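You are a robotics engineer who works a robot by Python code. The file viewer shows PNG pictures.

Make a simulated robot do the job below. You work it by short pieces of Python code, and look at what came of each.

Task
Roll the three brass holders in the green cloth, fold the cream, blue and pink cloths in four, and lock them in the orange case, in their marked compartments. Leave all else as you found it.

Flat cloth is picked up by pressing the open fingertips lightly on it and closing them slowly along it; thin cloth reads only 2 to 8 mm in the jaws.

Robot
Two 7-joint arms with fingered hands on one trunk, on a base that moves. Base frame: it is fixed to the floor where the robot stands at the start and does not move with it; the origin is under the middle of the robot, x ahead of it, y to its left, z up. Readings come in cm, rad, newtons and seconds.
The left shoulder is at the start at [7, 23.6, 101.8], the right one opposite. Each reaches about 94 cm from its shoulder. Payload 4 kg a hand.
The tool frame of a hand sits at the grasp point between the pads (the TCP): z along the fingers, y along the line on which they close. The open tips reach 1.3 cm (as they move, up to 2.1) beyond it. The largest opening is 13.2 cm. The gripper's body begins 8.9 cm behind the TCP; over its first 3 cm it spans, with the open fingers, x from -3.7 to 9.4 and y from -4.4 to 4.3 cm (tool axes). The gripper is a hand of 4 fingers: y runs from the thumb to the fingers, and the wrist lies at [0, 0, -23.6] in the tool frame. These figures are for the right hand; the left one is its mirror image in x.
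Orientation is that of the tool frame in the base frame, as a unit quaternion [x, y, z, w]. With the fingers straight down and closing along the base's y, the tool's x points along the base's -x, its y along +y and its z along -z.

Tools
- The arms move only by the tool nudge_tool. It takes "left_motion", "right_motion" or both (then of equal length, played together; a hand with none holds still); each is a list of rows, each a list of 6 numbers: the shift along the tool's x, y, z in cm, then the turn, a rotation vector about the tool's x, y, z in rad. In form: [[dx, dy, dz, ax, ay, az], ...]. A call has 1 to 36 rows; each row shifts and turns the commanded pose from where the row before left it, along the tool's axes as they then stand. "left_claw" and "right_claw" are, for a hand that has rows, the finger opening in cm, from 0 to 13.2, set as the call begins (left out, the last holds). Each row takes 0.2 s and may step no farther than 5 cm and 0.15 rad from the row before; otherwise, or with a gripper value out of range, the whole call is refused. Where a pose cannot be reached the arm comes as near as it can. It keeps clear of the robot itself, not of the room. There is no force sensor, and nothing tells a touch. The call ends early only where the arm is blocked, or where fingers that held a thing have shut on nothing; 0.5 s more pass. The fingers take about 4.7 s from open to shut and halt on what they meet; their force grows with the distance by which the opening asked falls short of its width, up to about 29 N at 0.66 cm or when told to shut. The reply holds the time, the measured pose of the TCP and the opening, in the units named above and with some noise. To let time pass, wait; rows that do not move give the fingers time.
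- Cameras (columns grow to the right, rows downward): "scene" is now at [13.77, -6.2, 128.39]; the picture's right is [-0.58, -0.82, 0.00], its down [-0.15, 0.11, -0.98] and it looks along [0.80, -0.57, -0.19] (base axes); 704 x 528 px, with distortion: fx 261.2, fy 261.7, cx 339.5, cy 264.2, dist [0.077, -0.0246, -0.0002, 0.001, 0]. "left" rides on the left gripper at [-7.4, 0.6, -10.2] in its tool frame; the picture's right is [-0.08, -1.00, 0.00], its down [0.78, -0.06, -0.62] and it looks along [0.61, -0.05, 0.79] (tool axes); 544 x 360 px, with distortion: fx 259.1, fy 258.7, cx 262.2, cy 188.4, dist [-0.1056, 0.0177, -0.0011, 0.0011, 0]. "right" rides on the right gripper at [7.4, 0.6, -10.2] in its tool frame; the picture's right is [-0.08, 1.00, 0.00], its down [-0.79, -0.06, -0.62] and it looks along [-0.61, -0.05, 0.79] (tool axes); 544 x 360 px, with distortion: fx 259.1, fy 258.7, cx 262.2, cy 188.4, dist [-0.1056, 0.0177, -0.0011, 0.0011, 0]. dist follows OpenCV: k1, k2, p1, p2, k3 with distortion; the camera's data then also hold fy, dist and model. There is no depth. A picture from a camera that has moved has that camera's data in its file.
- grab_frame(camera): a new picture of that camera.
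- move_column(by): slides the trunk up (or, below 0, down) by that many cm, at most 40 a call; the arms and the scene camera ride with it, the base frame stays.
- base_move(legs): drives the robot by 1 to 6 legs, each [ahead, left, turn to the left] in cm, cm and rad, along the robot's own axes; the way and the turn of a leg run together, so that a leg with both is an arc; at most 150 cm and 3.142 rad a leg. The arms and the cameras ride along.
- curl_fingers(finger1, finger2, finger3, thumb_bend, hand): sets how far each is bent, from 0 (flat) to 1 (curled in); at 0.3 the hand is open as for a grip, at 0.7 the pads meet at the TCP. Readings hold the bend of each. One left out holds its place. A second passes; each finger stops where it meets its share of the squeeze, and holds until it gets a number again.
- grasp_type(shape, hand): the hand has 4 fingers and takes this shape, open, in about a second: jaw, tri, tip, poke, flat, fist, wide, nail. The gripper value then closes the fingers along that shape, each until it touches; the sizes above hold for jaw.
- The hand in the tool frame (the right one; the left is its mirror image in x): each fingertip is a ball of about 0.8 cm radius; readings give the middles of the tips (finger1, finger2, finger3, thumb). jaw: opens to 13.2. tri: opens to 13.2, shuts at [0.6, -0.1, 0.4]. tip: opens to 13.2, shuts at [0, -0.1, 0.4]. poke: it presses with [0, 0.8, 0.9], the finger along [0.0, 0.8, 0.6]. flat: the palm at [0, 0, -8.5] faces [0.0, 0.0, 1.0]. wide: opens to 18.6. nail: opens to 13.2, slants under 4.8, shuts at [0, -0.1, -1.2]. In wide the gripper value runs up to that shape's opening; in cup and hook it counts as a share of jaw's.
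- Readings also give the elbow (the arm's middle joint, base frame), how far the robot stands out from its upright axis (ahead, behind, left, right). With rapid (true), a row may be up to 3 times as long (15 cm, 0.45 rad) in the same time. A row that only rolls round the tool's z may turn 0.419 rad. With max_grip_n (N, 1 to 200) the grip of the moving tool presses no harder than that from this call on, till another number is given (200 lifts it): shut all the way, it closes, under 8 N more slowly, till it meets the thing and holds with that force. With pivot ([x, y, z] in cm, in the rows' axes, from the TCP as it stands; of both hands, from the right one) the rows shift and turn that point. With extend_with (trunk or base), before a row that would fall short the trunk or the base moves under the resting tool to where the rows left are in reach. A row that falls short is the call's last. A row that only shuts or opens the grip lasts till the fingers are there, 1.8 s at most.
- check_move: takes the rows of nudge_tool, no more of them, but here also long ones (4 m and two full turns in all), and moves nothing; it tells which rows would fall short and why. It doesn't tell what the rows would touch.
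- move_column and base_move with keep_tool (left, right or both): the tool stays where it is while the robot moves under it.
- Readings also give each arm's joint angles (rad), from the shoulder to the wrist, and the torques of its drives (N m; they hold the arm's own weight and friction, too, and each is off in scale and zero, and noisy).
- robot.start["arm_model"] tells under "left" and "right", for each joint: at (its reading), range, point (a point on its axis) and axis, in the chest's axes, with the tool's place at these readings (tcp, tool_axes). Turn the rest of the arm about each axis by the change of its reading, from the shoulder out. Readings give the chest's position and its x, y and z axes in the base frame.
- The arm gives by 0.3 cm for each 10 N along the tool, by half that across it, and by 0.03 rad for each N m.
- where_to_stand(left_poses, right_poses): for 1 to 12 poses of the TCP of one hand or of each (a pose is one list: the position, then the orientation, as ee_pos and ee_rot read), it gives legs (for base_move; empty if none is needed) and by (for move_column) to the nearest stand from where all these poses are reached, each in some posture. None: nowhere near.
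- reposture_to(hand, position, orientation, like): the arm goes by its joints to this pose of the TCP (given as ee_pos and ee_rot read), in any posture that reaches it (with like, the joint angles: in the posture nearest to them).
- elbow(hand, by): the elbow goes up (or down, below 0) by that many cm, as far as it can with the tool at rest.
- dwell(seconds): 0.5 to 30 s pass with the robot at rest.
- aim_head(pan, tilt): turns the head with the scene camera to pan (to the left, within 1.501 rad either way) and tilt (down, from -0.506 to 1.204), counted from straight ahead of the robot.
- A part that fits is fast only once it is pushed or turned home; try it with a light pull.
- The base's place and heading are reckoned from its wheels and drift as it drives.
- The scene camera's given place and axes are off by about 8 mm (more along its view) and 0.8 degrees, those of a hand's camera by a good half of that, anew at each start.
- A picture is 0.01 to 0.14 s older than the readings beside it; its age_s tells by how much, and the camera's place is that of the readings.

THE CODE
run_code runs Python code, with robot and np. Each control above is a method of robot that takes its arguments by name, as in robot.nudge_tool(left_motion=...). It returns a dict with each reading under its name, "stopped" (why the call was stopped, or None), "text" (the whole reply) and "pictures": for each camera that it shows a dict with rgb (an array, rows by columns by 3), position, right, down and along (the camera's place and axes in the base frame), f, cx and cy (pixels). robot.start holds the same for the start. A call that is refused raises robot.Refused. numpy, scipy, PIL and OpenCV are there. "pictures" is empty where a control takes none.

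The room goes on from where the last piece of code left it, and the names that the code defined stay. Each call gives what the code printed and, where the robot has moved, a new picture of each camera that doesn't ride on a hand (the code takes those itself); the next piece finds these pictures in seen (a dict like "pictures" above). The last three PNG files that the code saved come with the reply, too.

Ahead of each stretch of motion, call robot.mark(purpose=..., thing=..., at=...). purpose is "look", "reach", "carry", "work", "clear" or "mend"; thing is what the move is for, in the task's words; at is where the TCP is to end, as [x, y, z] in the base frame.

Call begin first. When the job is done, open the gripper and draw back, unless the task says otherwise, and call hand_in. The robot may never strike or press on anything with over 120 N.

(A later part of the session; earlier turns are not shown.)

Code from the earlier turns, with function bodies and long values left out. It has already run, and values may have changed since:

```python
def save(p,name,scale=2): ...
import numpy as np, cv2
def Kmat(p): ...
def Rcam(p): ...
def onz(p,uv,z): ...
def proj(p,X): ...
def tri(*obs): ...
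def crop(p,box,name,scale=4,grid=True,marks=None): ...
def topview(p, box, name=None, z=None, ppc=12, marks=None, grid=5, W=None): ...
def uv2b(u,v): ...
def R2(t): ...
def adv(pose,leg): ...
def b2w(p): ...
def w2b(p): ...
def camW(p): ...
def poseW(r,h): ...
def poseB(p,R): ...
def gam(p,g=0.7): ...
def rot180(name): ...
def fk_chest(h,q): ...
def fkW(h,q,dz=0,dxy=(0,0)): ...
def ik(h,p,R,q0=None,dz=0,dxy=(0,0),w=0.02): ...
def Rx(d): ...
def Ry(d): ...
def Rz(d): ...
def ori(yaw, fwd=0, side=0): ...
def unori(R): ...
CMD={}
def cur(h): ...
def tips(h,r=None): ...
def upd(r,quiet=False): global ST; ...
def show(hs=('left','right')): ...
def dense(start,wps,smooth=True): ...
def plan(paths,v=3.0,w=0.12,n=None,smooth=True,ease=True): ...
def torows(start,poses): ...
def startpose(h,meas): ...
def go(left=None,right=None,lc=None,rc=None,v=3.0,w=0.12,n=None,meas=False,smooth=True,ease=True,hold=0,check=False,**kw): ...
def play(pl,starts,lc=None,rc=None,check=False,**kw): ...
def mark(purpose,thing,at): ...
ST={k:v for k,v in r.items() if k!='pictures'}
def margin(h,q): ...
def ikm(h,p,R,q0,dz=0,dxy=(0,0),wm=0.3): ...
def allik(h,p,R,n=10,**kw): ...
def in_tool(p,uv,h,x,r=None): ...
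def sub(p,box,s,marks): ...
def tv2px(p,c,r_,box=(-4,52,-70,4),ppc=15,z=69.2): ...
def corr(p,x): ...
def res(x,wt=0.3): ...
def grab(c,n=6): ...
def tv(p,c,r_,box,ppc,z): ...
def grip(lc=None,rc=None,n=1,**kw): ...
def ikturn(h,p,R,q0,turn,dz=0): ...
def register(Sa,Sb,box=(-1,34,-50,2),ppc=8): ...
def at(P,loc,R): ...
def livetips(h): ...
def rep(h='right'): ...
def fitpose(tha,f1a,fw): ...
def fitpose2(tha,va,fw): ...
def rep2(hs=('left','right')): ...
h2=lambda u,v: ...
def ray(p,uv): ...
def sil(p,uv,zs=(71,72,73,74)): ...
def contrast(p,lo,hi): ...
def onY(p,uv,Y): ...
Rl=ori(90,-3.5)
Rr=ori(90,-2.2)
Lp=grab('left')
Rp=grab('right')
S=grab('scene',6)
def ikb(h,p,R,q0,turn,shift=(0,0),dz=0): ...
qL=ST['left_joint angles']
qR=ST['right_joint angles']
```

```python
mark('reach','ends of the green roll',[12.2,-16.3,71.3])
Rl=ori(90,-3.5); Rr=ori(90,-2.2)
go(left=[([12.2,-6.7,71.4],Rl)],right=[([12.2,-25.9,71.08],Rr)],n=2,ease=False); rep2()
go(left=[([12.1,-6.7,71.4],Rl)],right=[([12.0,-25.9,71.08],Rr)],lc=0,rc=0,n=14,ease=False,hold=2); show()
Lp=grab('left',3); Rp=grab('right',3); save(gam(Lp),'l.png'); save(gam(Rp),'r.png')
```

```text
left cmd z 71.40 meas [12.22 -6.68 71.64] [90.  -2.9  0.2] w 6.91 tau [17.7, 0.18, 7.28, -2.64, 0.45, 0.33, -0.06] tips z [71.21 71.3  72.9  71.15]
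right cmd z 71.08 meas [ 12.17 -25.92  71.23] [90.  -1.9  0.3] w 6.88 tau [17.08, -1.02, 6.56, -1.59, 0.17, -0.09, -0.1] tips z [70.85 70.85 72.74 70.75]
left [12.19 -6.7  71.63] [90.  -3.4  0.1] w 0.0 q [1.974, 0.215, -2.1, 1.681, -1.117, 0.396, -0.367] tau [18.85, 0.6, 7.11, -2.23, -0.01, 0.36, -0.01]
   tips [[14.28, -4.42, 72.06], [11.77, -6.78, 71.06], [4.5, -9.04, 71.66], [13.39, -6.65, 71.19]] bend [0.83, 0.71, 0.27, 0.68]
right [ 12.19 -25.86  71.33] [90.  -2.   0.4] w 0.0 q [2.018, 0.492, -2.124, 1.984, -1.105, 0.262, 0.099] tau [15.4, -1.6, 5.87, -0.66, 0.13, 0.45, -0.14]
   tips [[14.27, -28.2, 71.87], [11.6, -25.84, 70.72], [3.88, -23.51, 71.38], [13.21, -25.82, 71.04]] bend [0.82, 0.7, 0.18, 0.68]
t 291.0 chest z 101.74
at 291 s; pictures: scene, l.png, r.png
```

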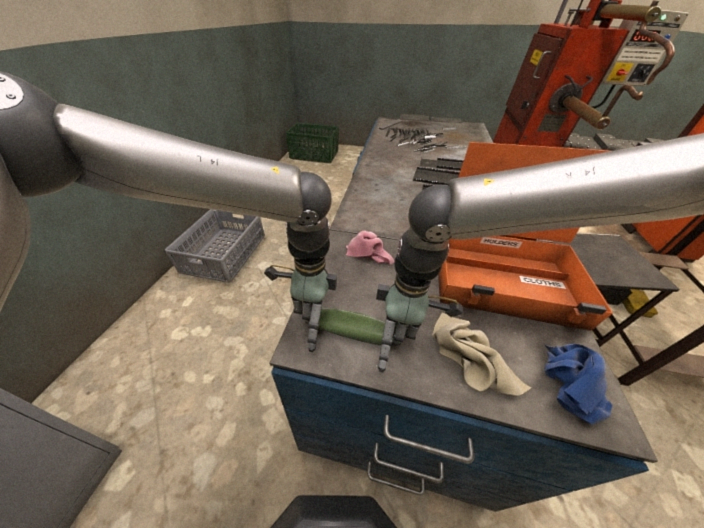

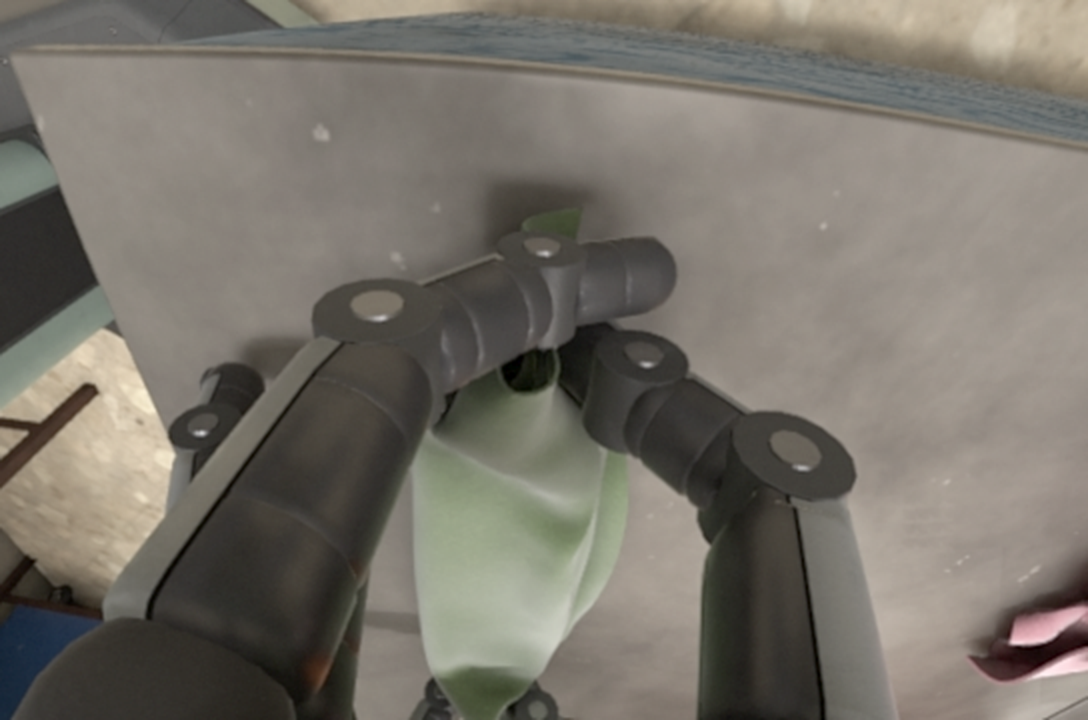

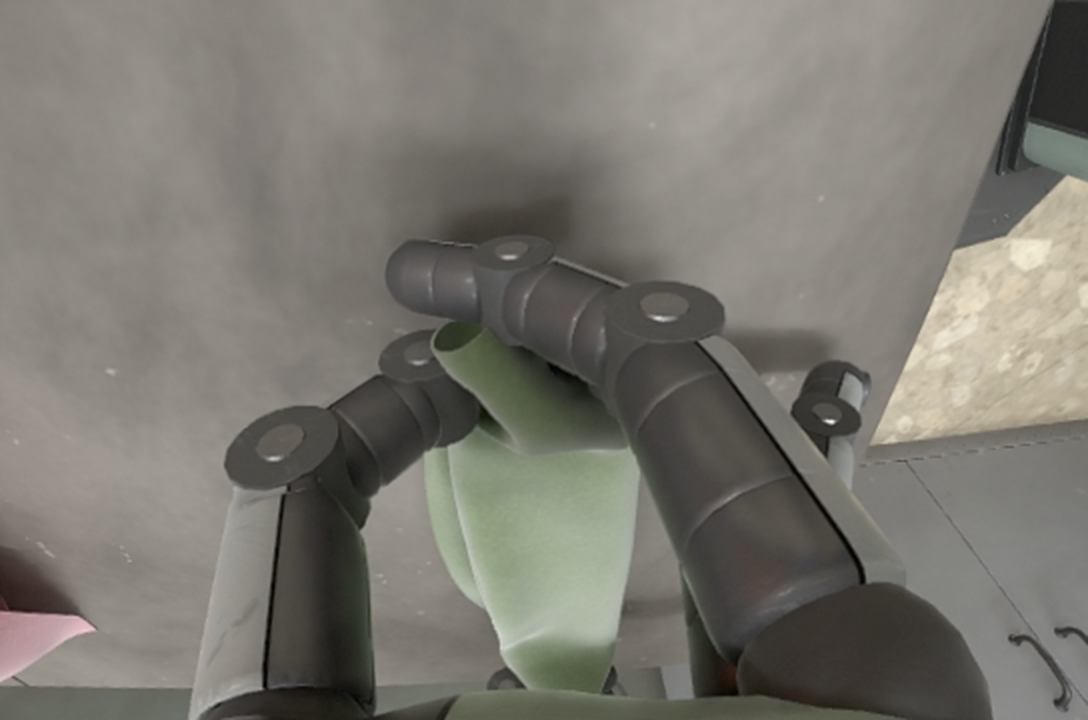

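```python
mark('carry','green roll to the HOLDERS compartment',[44.6,-50,74.4])
go(left=[([12.1,-6.9,75.0],Rl)],right=[([12.0,-25.7,74.7],Rr)],v=0.7); show()
Lp=grab('left',3); Rp=grab('right',3); save(gam(Lp),'l.png'); save(gam(Rp),'r.png')
S=grab('scene',3); crop(contrast(S,10,130),(280,260,420,370),'s.png',7)
```

```text
left [12.07 -6.91 75.04] [89.9 -3.5  0.1] w 0.0 q [2.044, 0.216, -2.082, 1.695, -1.141, 0.463, -0.361] tau [21.35, 0.94, 8.0, -3.92, -0.12, 0.1, 0.0]
   tips [[14.17, -4.63, 75.47], [11.12, -6.89, 74.36], [4.38, -9.23, 75.09], [12.66, -6.96, 75.01]] bend [0.83, 0.68, 0.27, 0.7]
right [ 12.07 -25.75  74.7 ] [90.  -2.2  0.2] w 0.0 q [2.077, 0.503, -2.084, 1.997, -1.152, 0.332, 0.105] tau [19.04, -0.39, 8.11, -2.15, -0.12, 0.12, -0.1]
   tips [[14.15, -28.09, 75.24], [11.09, -25.71, 73.87], [3.75, -23.4, 74.77], [12.54, -25.76, 74.63]] bend [0.82, 0.67, 0.18, 0.71]
t 292.9 chest z 101.71
at 294 s; pictures: scene, l.png, r.png, s.png
```

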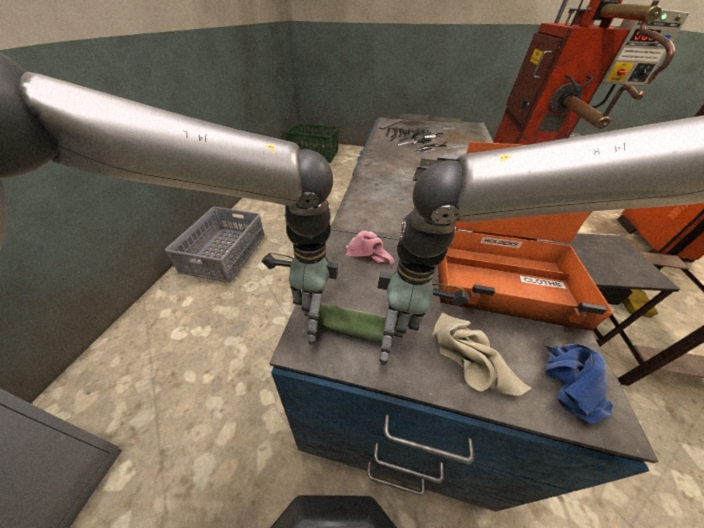

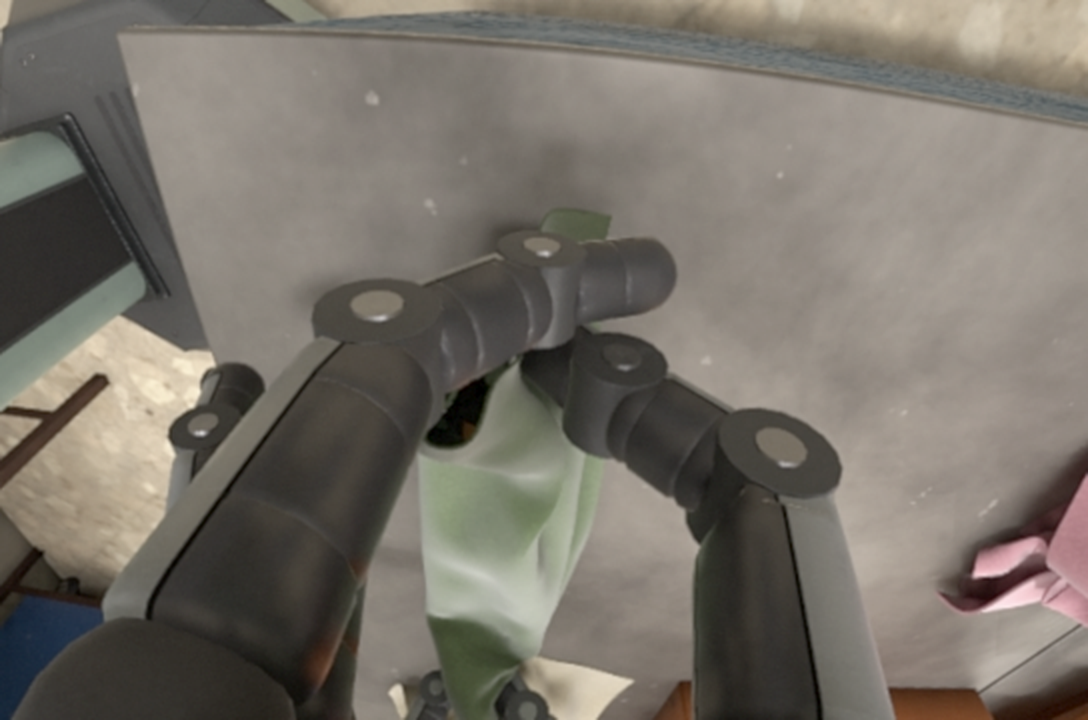

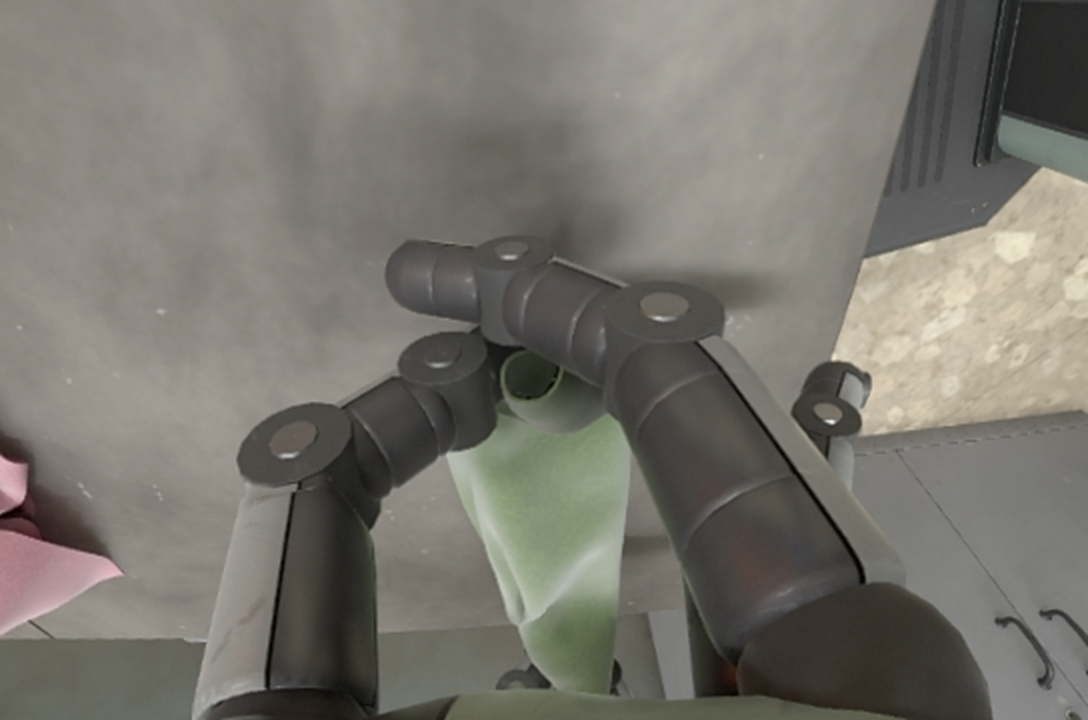

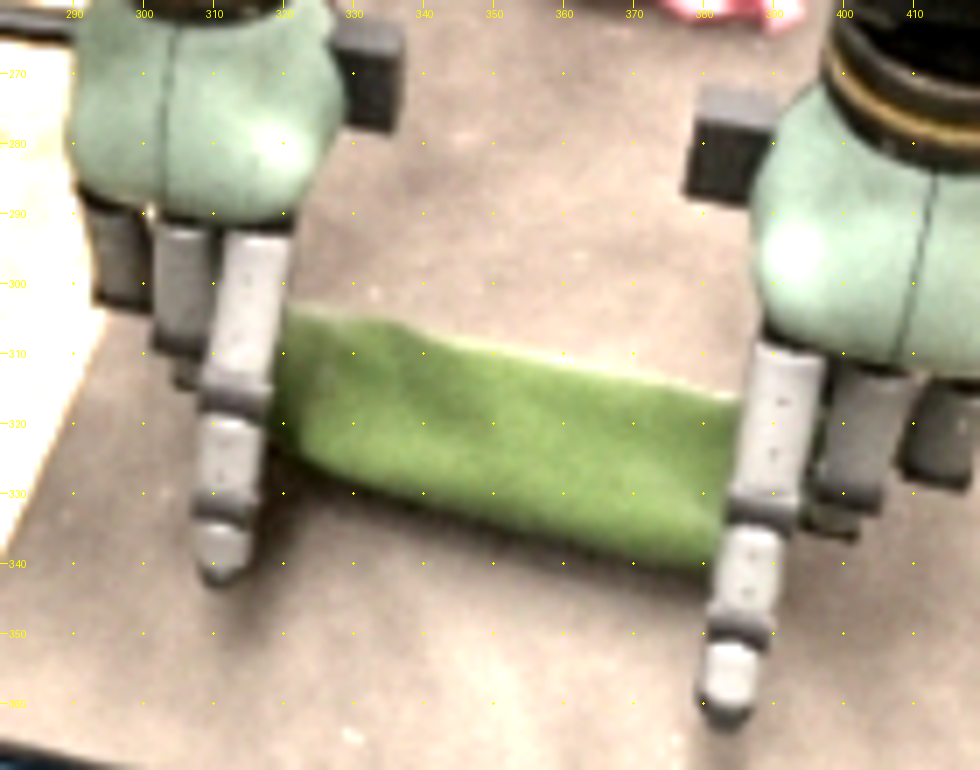

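```python
upd(robot.curl_fingers(finger3=0.6,hand='right')); upd(robot.curl_fingers(finger3=0.6,hand='left')); show()
Lp=grab('left',3); Rp=grab('right',3); save(gam(Lp),'l.png'); save(gam(Rp),'r.png')
S=grab('scene',3); crop(contrast(S,10,130),(280,260,420,370),'s.png',7)
```

```text
left [12.06 -6.91 75.01] [89.9 -3.4  0.2] w 1.28 q [2.044, 0.216, -2.082, 1.695, -1.141, 0.461, -0.361] tau [21.75, 1.41, 8.03, -3.55, -0.04, 0.13, 0.07]
   tips [[14.16, -4.63, 75.44], [11.11, -6.89, 74.33], [8.72, -9.23, 74.2], [12.65, -6.96, 74.98]] bend [0.83, 0.68, 0.53, 0.7]
right [ 12.06 -25.75  74.68] [90.  -2.2  0.2] w 1.31 q [2.077, 0.503, -2.084, 1.997, -1.152, 0.332, 0.105] tau [18.52, -0.78, 7.96, -2.71, -0.03, 0.12, -0.11]
   tips [[14.14, -28.1, 75.22], [11.08, -25.71, 73.85], [8.13, -23.39, 73.7], [12.53, -25.76, 74.61]] bend [0.82, 0.67, 0.5, 0.71]
t 297.0 chest z 101.71
at 298 s; pictures: scene, l.png, r.png, s.png
```

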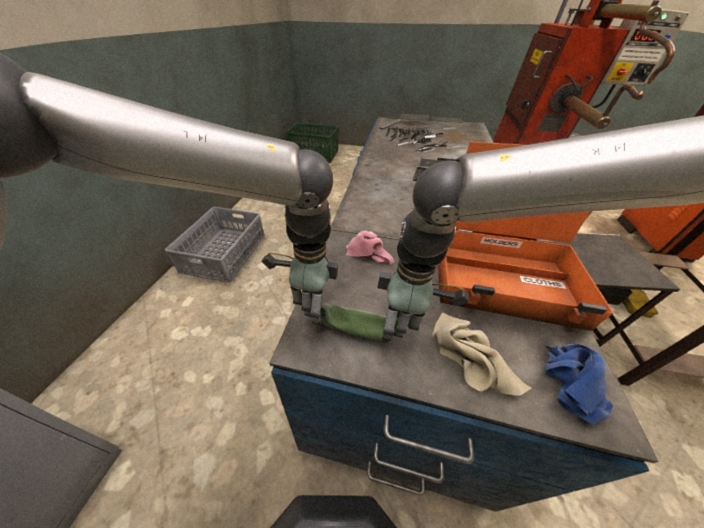

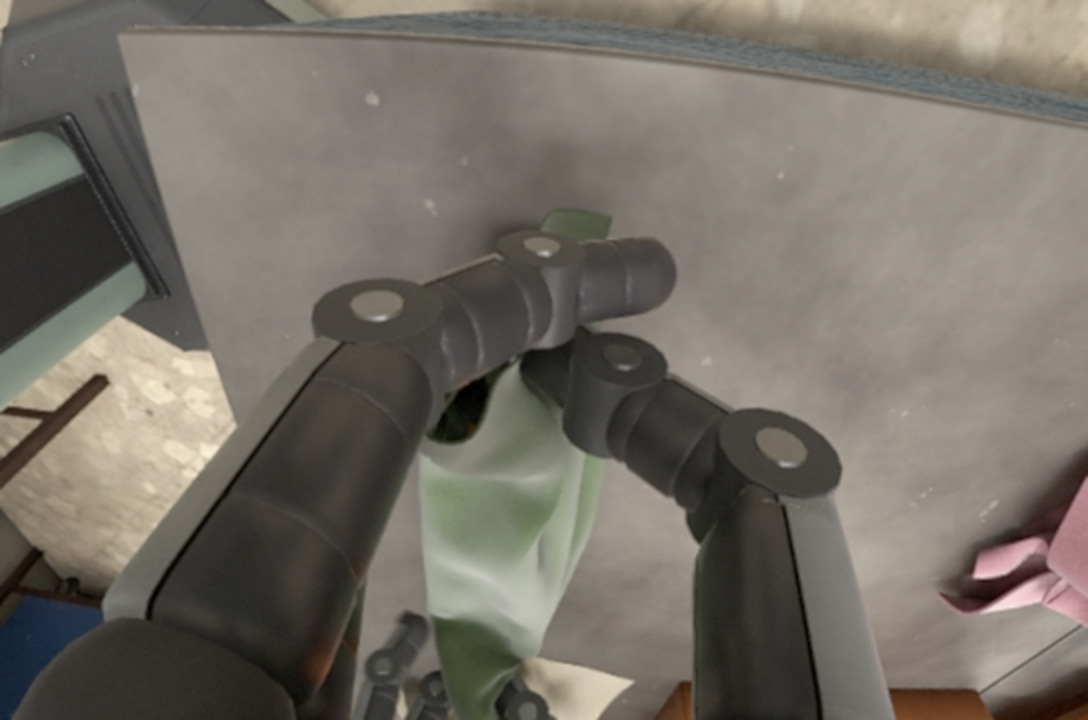

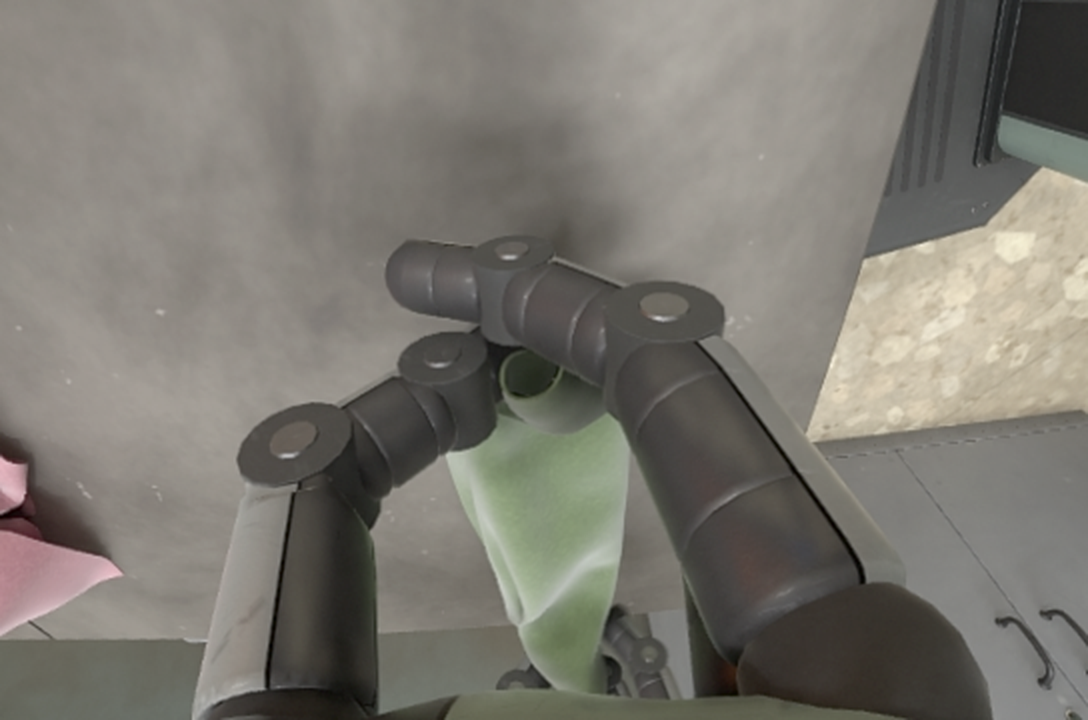

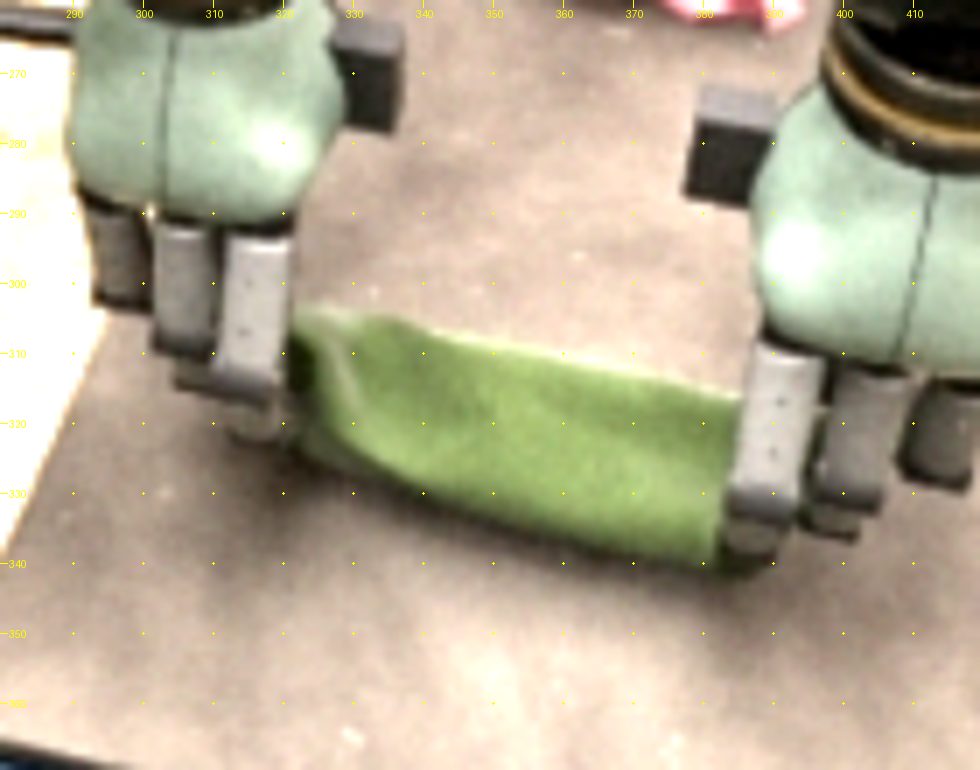

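```python
go(left=[([12.1,-6.9,78.5],Rl)],right=[([12.1,-25.7,78.3],Rr)],v=0.8); show()
Lp=grab('left',3); Rp=grab('right',3); save(gam(Lp),'l.png'); save(gam(Rp),'r.png')
S=grab('scene',3); crop(contrast(S,10,130),(280,250,420,360),'s.png',7)
```

```text
left [12.03 -6.87 78.52] [89.9 -3.4  0.2] w 1.28 q [2.101, 0.225, -2.054, 1.693, -1.185, 0.522, -0.377] tau [21.49, 1.93, 7.72, -4.3, -0.27, 0.18, -0.02]
   tips [[14.12, -4.6, 78.95], [11.07, -6.86, 77.84], [9.49, -9.15, 78.22], [12.62, -6.92, 78.49]] bend [0.83, 0.68, 0.6, 0.7]
right [ 12.23 -25.82  78.26] [90.1 -2.2  0.2] w 1.31 q [2.15, 0.508, -2.063, 1.995, -1.185, 0.412, 0.096] tau [18.24, -1.32, 7.72, -3.25, -0.07, 0.11, -0.16]
   tips [[14.32, -28.16, 78.8], [11.25, -25.78, 77.43], [9.7, -23.55, 77.93], [12.7, -25.83, 78.19]] bend [0.82, 0.67, 0.6, 0.71]
t 299.7 chest z 101.71
at 300 s; pictures: scene, l.png, r.png, s.png
```

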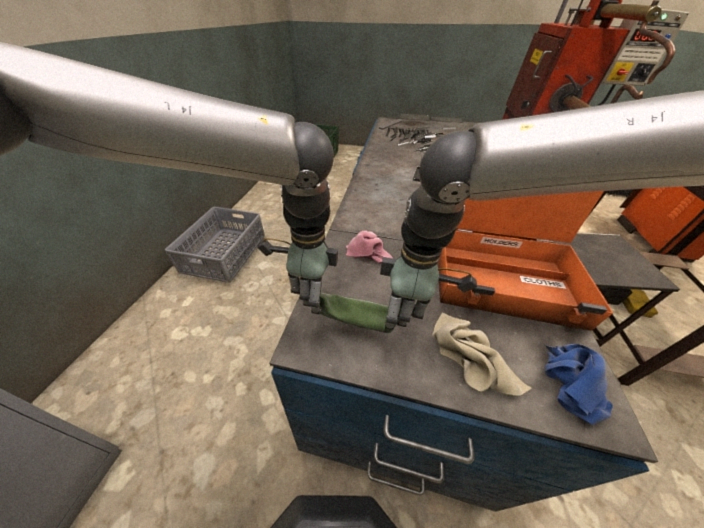

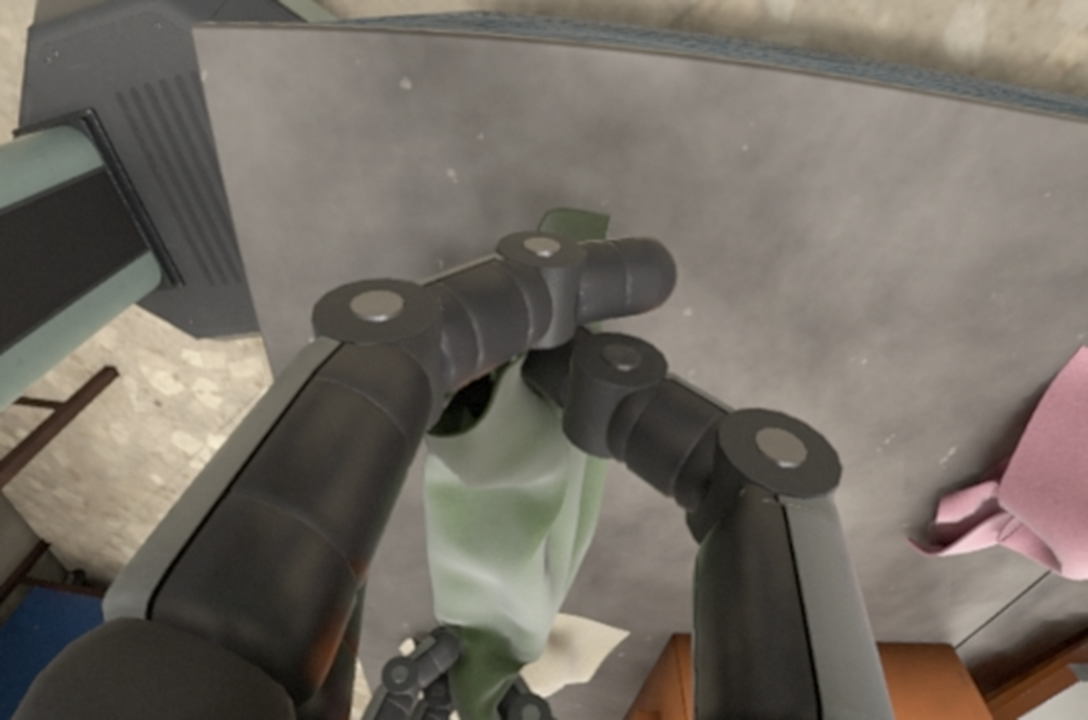

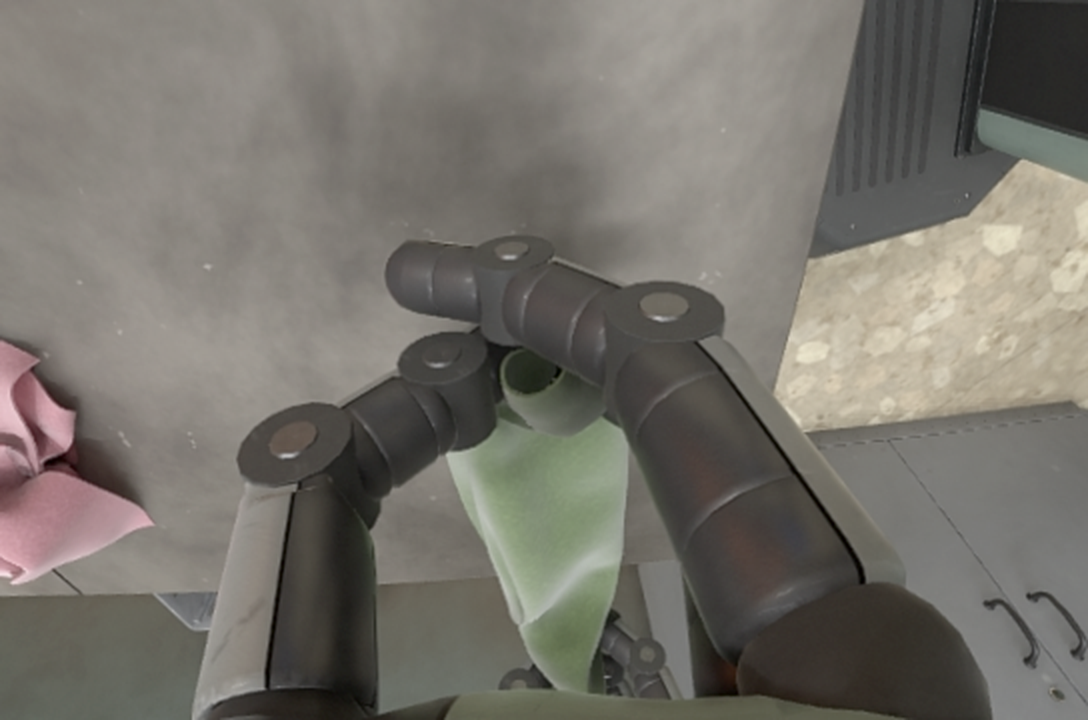

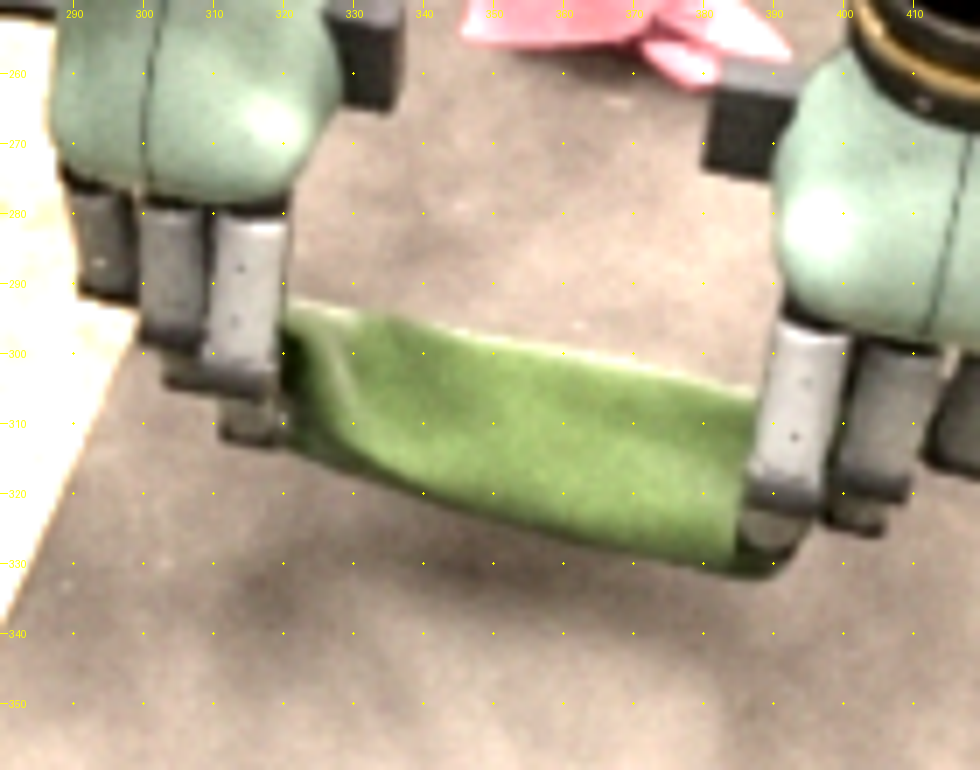

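```python
def onX(p,uv,X):
    o,d=ray(p,uv); return o+d*(X-o[0])/d[0]
print([onX(S,u,10.3).round(1).tolist() for u in [(325,315),(350,324.5),(385,332)]],[onX(S,u,13.2).round(1).tolist() for u in [(335,294.5),(360,300),(385,305)]])
S0=grab('scene',4)
go(left=[([14,-6.9,85],ori(90,8,-4))],right=[([14,-25.7,85.2],ori(90,8))],v=1.3)
S0=grab('scene',4)
r_=robot.base_move(legs=[[0,0,-0.436]]); upd(r_); CMD.clear(); show(); print(ST['robot x, y, heading'],b2w([*ST['robot x, y, heading'][:2],0]))
S=grab('scene',4); save(gam(S),'s.png')
```

```text
[[10.3, -10.2, 75.3], [10.3, -15.8, 73.8], [10.3, -23.3, 73.8]] [[13.2, -11.7, 79.2], [13.2, -17.1, 79.0], [13.2, -22.3, 79.0]]
left [ 16.41 -29.25  84.98] [65.7  5.5 -6.8] w 1.31 q [2.199, 0.353, -1.965, 1.803, -1.154, 0.426, -0.326] tau [20.02, 1.44, 8.54, -4.54, 0.23, -0.19, 0.03]
   tips [[19.16, -27.93, 85.65], [15.67, -28.97, 84.01], [13.24, -30.37, 84.36], [16.9, -29.4, 84.99]] bend [0.83, 0.68, 0.6, 0.7]
right [  8.75 -46.52  85.17] [65.5  7.3 -2.9] w 1.34 q [2.328, 0.504, -2.049, 2.046, -1.215, 0.401, 0.138] tau [17.06, -1.32, 7.39, -4.04, -0.05, -0.24, -0.17]
   tips [[9.56, -49.46, 86.06], [8.02, -46.14, 84.18], [7.47, -43.43, 84.42], [9.19, -46.69, 85.25]] bend [0.82, 0.67, 0.6, 0.71]
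t 312.0 chest z 101.79
[47.44, -79.96, 0.962] [-36.66 -23.71   0.  ]
at 312 s; pictures: scene, s.png
```

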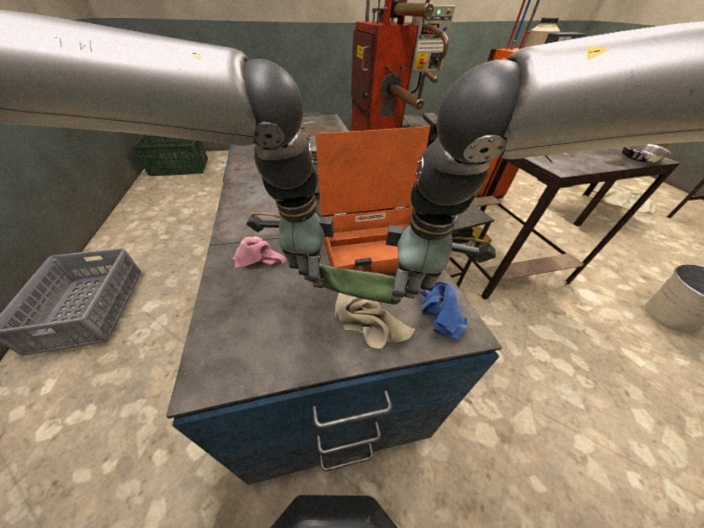

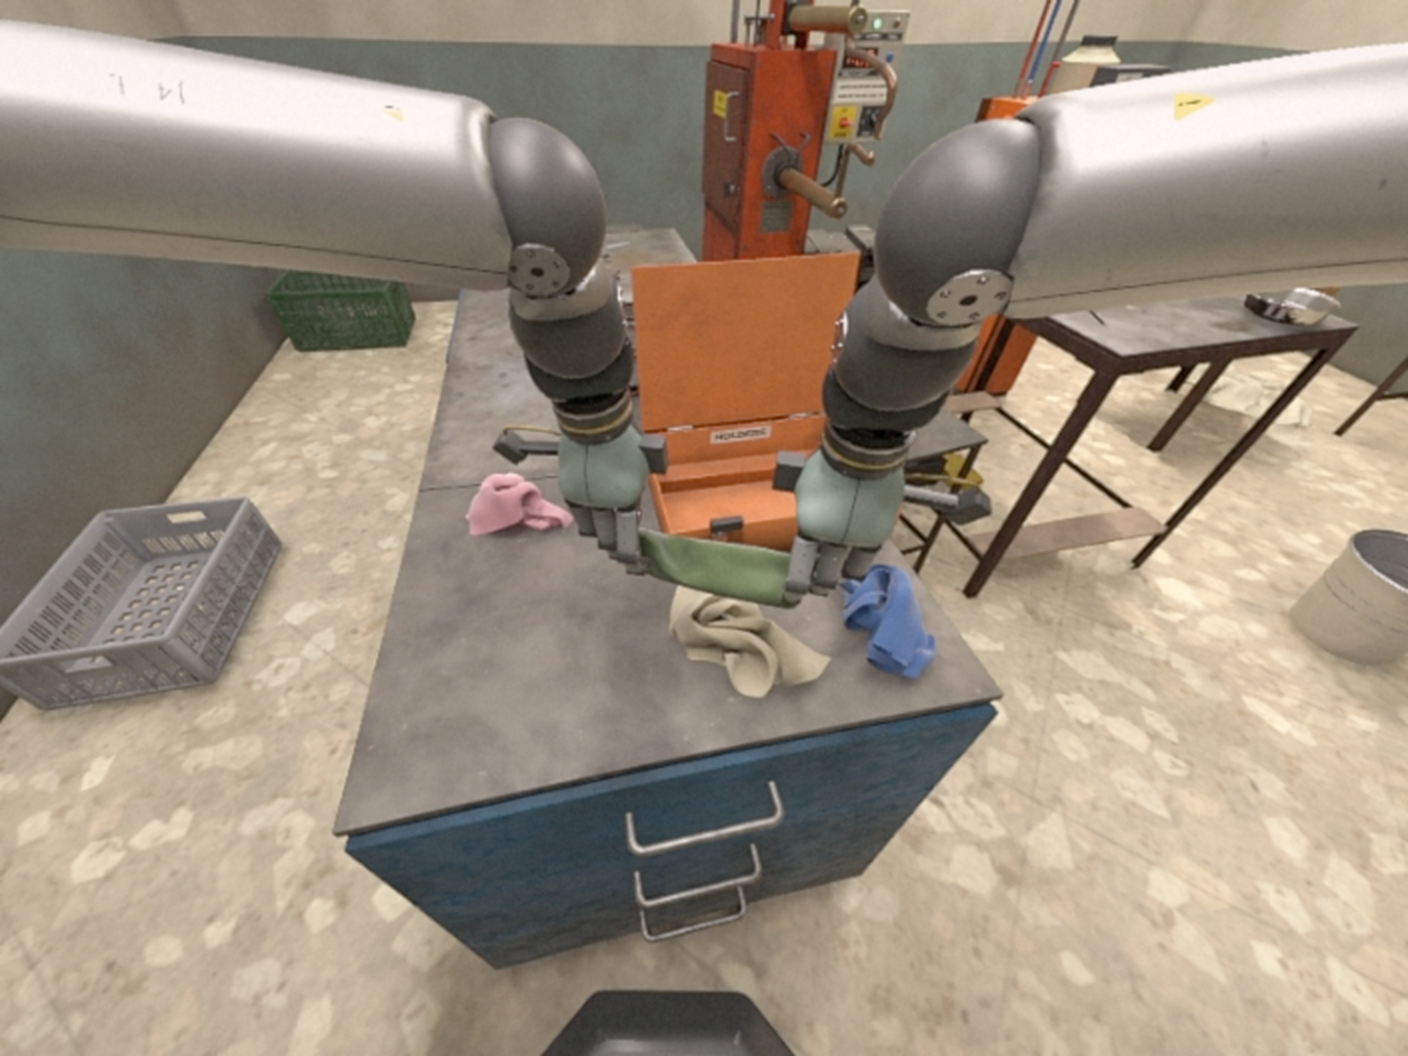

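```python
print(onz(S,h2(335,832),69.9).round(2),onz(S,h2(1002,694),69.9).round(2))
print('old',onz(S0,(271,363),69.9).round(2),onz(S0,(655,460),69.9).round(2))
RL=ori(90,33,-15); RR=ori(90,33,0)
go(left=[([26,-39,85],ori(85,22,-12)),([40,-41.3,82],RL),([44.4,-41.3,75.4],RL)],right=[([23,-57.5,85.2],ori(85,22,0)),([40,-60.1,82.2],RR),([44.4,-60.1,75.4],RR)],check=True);
```

```text
[-0.11 -0.99 69.9 ] [  1.1  -67.13  69.9 ]
old [ 0.06 -1.47 69.9 ] [  0.6  -67.25  69.9 ]
16 rows: every row is in reach
left fingertips at the last pose, as now bent (base frame): [[94.4, -10.6, 76.4], [96.5, -13.3, 74.2], [98.0, -15.7, 74.3], [96.4, -12.5, 75.7]]
right fingertips at the last pose, as now bent (base frame): [[116.1, -20.1, 77.1], [113.3, -20.8, 74.2], [110.6, -21.2, 73.7], [113.6, -20.1, 75.7]]
at 313 s; pictures: scene
```

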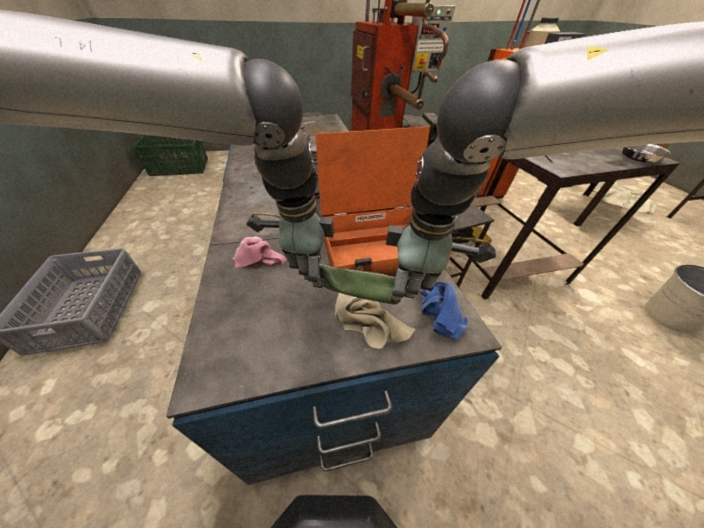

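```python
mark('carry','green roll to the HOLDERS compartment',[44.5,-50.7,75.4])
go(left=[([27,-39,85],ori(85,22,-12)),([36,-41.3,84],ori(90,30,-15)),([41.5,-41.3,80.5],RL,1.3)],right=[([24,-57.5,85.2],ori(85,22,0)),([36,-60.1,84.2],ori(90,30,0)),([41.5,-60.1,80.7],RR,1.3)],v=2.0); show()
Lp=grab('left',4); Rp=grab('right',4); save(gam(Lp),'l.png'); save(gam(Rp),'r.png')
S=grab('scene',4); crop(gam(S),(290,150,470,300),'s.png',6)
```

```text
left [ 41.52 -41.28  80.54] [ 89.8  32.9 -15.2] w 1.34 q [1.887, -0.031, -2.115, 0.965, -0.862, 0.08, -0.169] tau [26.98, 2.6, 6.88, -4.57, 0.94, -0.72, 0.08]
   tips [[42.95, -38.67, 81.47], [41.22, -41.57, 79.36], [39.64, -43.92, 79.46], [41.87, -41.26, 80.76]] bend [0.83, 0.68, 0.6, 0.71]
right [ 41.57 -60.03  80.79] [89.8 33.  -0.1] w 1.34 q [1.897, 0.346, -2.175, 0.974, -0.792, 0.232, -0.956] tau [26.68, -1.12, 6.75, -4.43, 1.11, -0.53, -0.09]
   tips [[42.95, -62.37, 82.44], [41.2, -60.02, 79.47], [39.71, -57.74, 79.06], [41.81, -60.08, 81.09]] bend [0.82, 0.67, 0.6, 0.72]
t 318.3 chest z 101.78
at 319 s; pictures: scene, l.png, r.png, s.png
```

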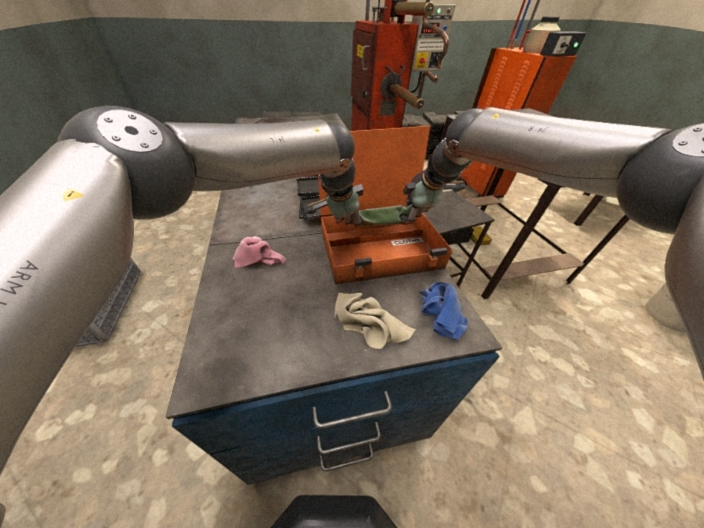

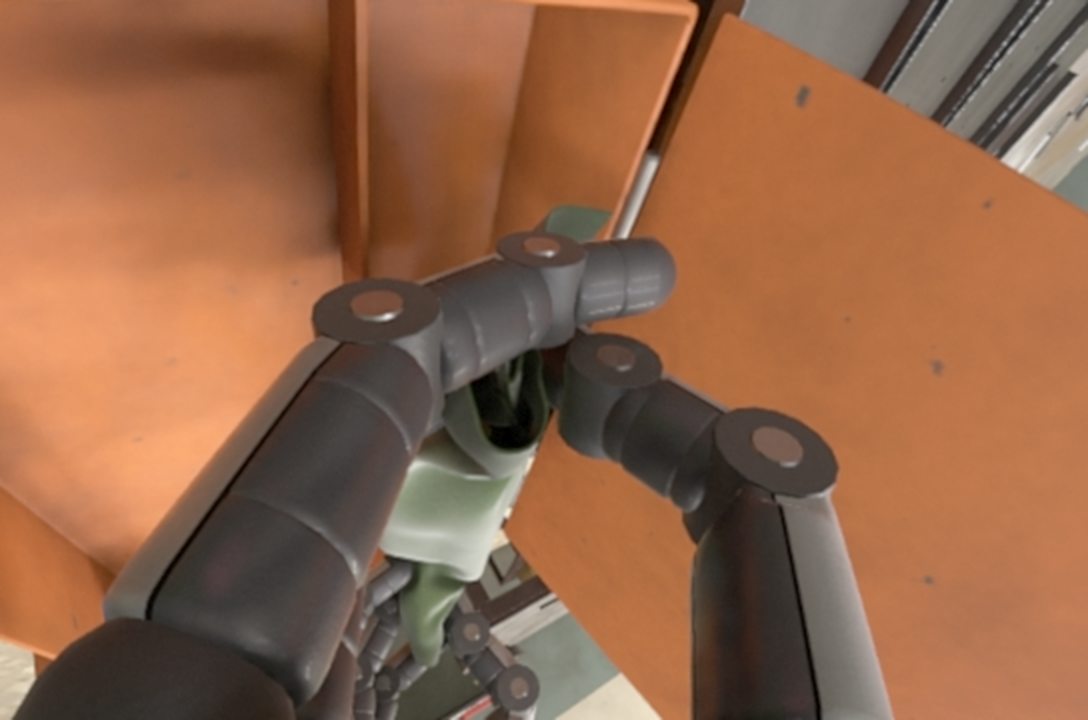

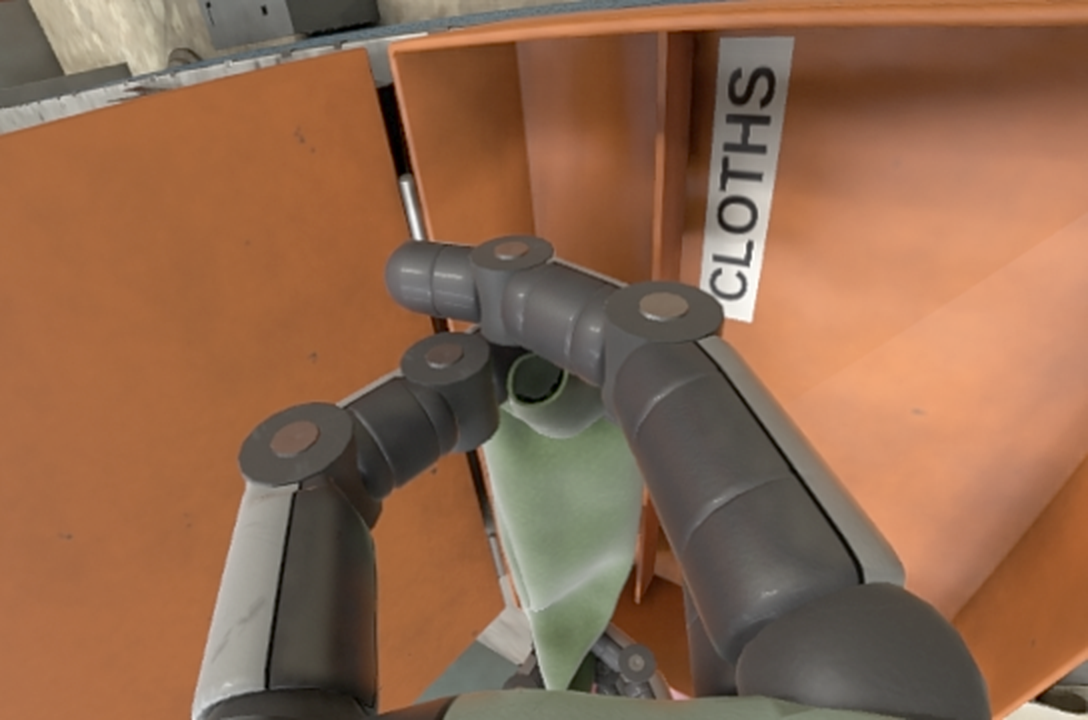

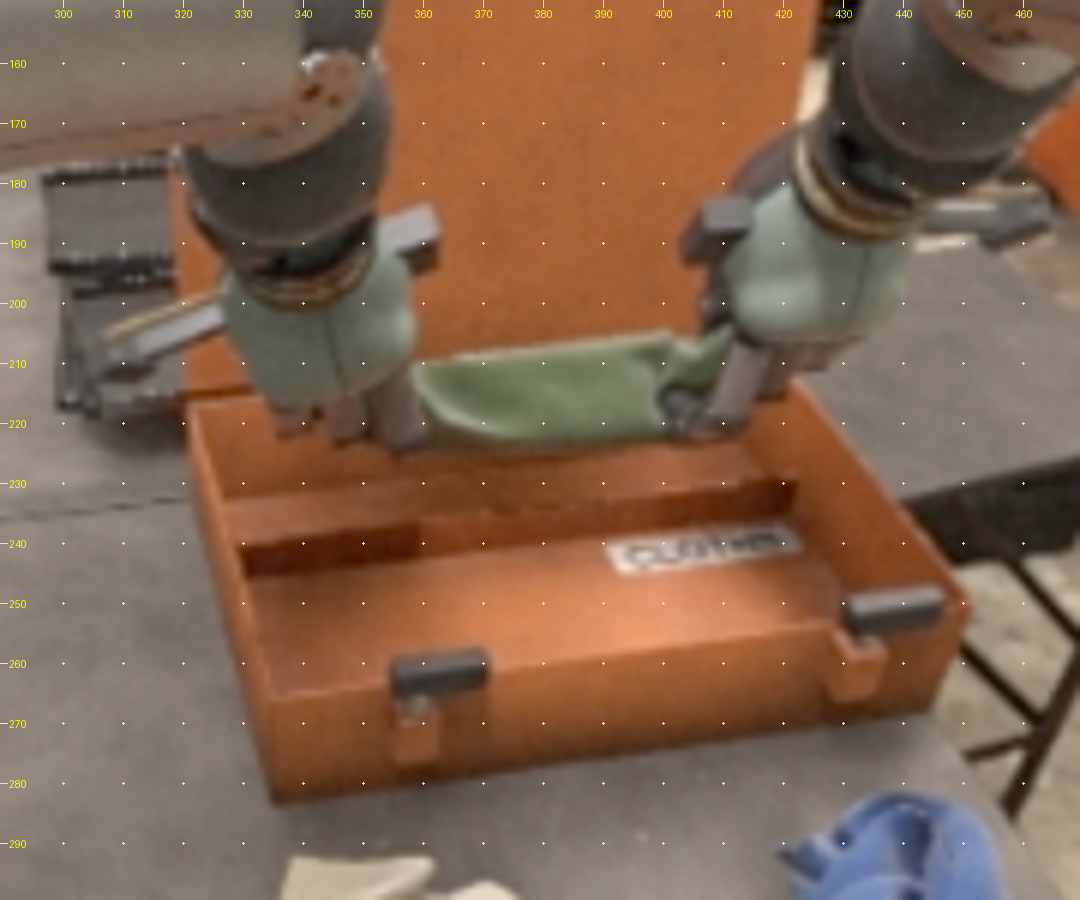

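```python
print('L div',[onz(Lp,h2(*u),73.0).round(2).tolist() for u in [(367,20),(368,260)]],'back foot',[onz(Lp,h2(*u),70.6).round(2).tolist() for u in [(532,20),(497,225)]],'back rim',[onz(Lp,h2(*u),76.6).round(2).tolist() for u in [(686,20),(612,220)]])
print('R div',[onz(Rp,h2(*u),73.0).round(2).tolist() for u in [(657,40),(653,270),(636,598)]],'back foot',[onz(Rp,h2(*u),70.6).round(2).tolist() for u in [(516,50),(534,230)]],'back rim',[onz(Rp,h2(*u),76.6).round(2).tolist() for u in [(398,50),(431,230)]])
print('L side rim',onz(Lp,h2(600,10),76.6).round(2),'R side rim',onz(Rp,h2(600,36),76.6).round(2))
print('roll R far',sil(Rp,h2(490,460),(77,78,79)),'near',sil(Rp,h2(643,500),(77,78,79)))
print('roll L far',sil(Lp,h2(515,500),(77,78,79)),'near',sil(Lp,h2(385,550),(77,78,79)))
print('scene bottom',[onX(S,u,41).round(1).tolist() for u in [(365,224),(380,224),(400,222)]],'top',[onX(S,u,42.5).round(1).tolist() for u in [(365,209),(380,207),(400,205)]])
```

```text
L div [[40.18, -36.91, 73.0], [40.28, -44.43, 73.0]] back foot [[46.6, -37.45, 70.6], [47.03, -45.82, 70.6]] back rim [[46.98, -35.3, 76.6], [47.2, -41.4, 76.6]]
R div [[41.52, -65.85, 73.0], [41.23, -58.59, 73.0], [40.49, -36.1, 73.0]] back foot [[48.02, -65.4, 70.6], [47.81, -58.12, 70.6]] back rim [[48.16, -66.16, 76.6], [48.19, -60.41, 76.6]]
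L side rim [ 44.18 -35.31  76.6 ] R side rim [ 41.55 -66.27  76.6 ]
roll R far [[46.9, -49.5], [46.0, -51.0], [45.0, -52.4]] near [[39.4, -51.2], [39.1, -52.5], [38.8, -53.8]]
roll L far [[48.3, -62.4], [46.9, -59.4], [45.6, -56.3]] near [[39.5, -61.2], [39.1, -58.3], [38.7, -55.3]]
scene bottom [[41.0, -47.2, 76.9], [41.0, -51.9, 76.3], [41.0, -58.3, 76.3]] top [[42.5, -47.2, 81.1], [42.5, -51.8, 81.3], [42.5, -57.9, 81.3]]
at 319 s; pictures: none, as the robot has not moved
```

```python
RL=ori(92,32,-15); RR=ori(92,32,0)
go(left=[([43.5,-41.3,79],RL),([43.9,-41.3,76.8],RL,0.7),([43.9,-41.4,74.9],RL,0.5)],right=[([44.5,-60.1,79.2],RR),([44.9,-60.1,77],RR,0.7),([44.9,-60.0,75.15],RR,0.5)],v=1.0); show()
Lp=grab('left',4); Rp=grab('right',4); save(gam(Lp),'l.png'); save(gam(Rp),'r.png')
S=grab('scene',4); crop(gam(S),(290,150,470,300),'s.png',6)
```

```text
left [ 43.95 -41.44  74.92] [ 91.8  32.2 -15. ] w 1.34 q [1.747, -0.105, -2.161, 0.749, -0.796, 0.119, -0.22] tau [26.69, 0.9, 5.6, -5.54, 1.13, -0.71, -0.01]
   tips [[45.34, -38.78, 75.79], [43.64, -41.76, 73.75], [42.12, -44.15, 73.92], [44.3, -41.41, 75.13]] bend [0.83, 0.68, 0.6, 0.71]
right [ 45.01 -59.97  75.25] [92.  32.1  0.1] w 1.38 q [1.719, 0.18, -2.194, 0.607, -0.749, 0.346, -1.084] tau [28.66, -0.26, 4.66, -5.23, 1.17, -0.42, -0.07]
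   tips [[46.48, -62.24, 76.92], [44.61, -59.99, 73.94], [43.04, -57.77, 73.51], [45.25, -60.01, 75.54]] bend [0.82, 0.67, 0.6, 0.72]
t 321.6 chest z 101.81
at 322 s; pictures: scene, l.png, r.png, s.png
```

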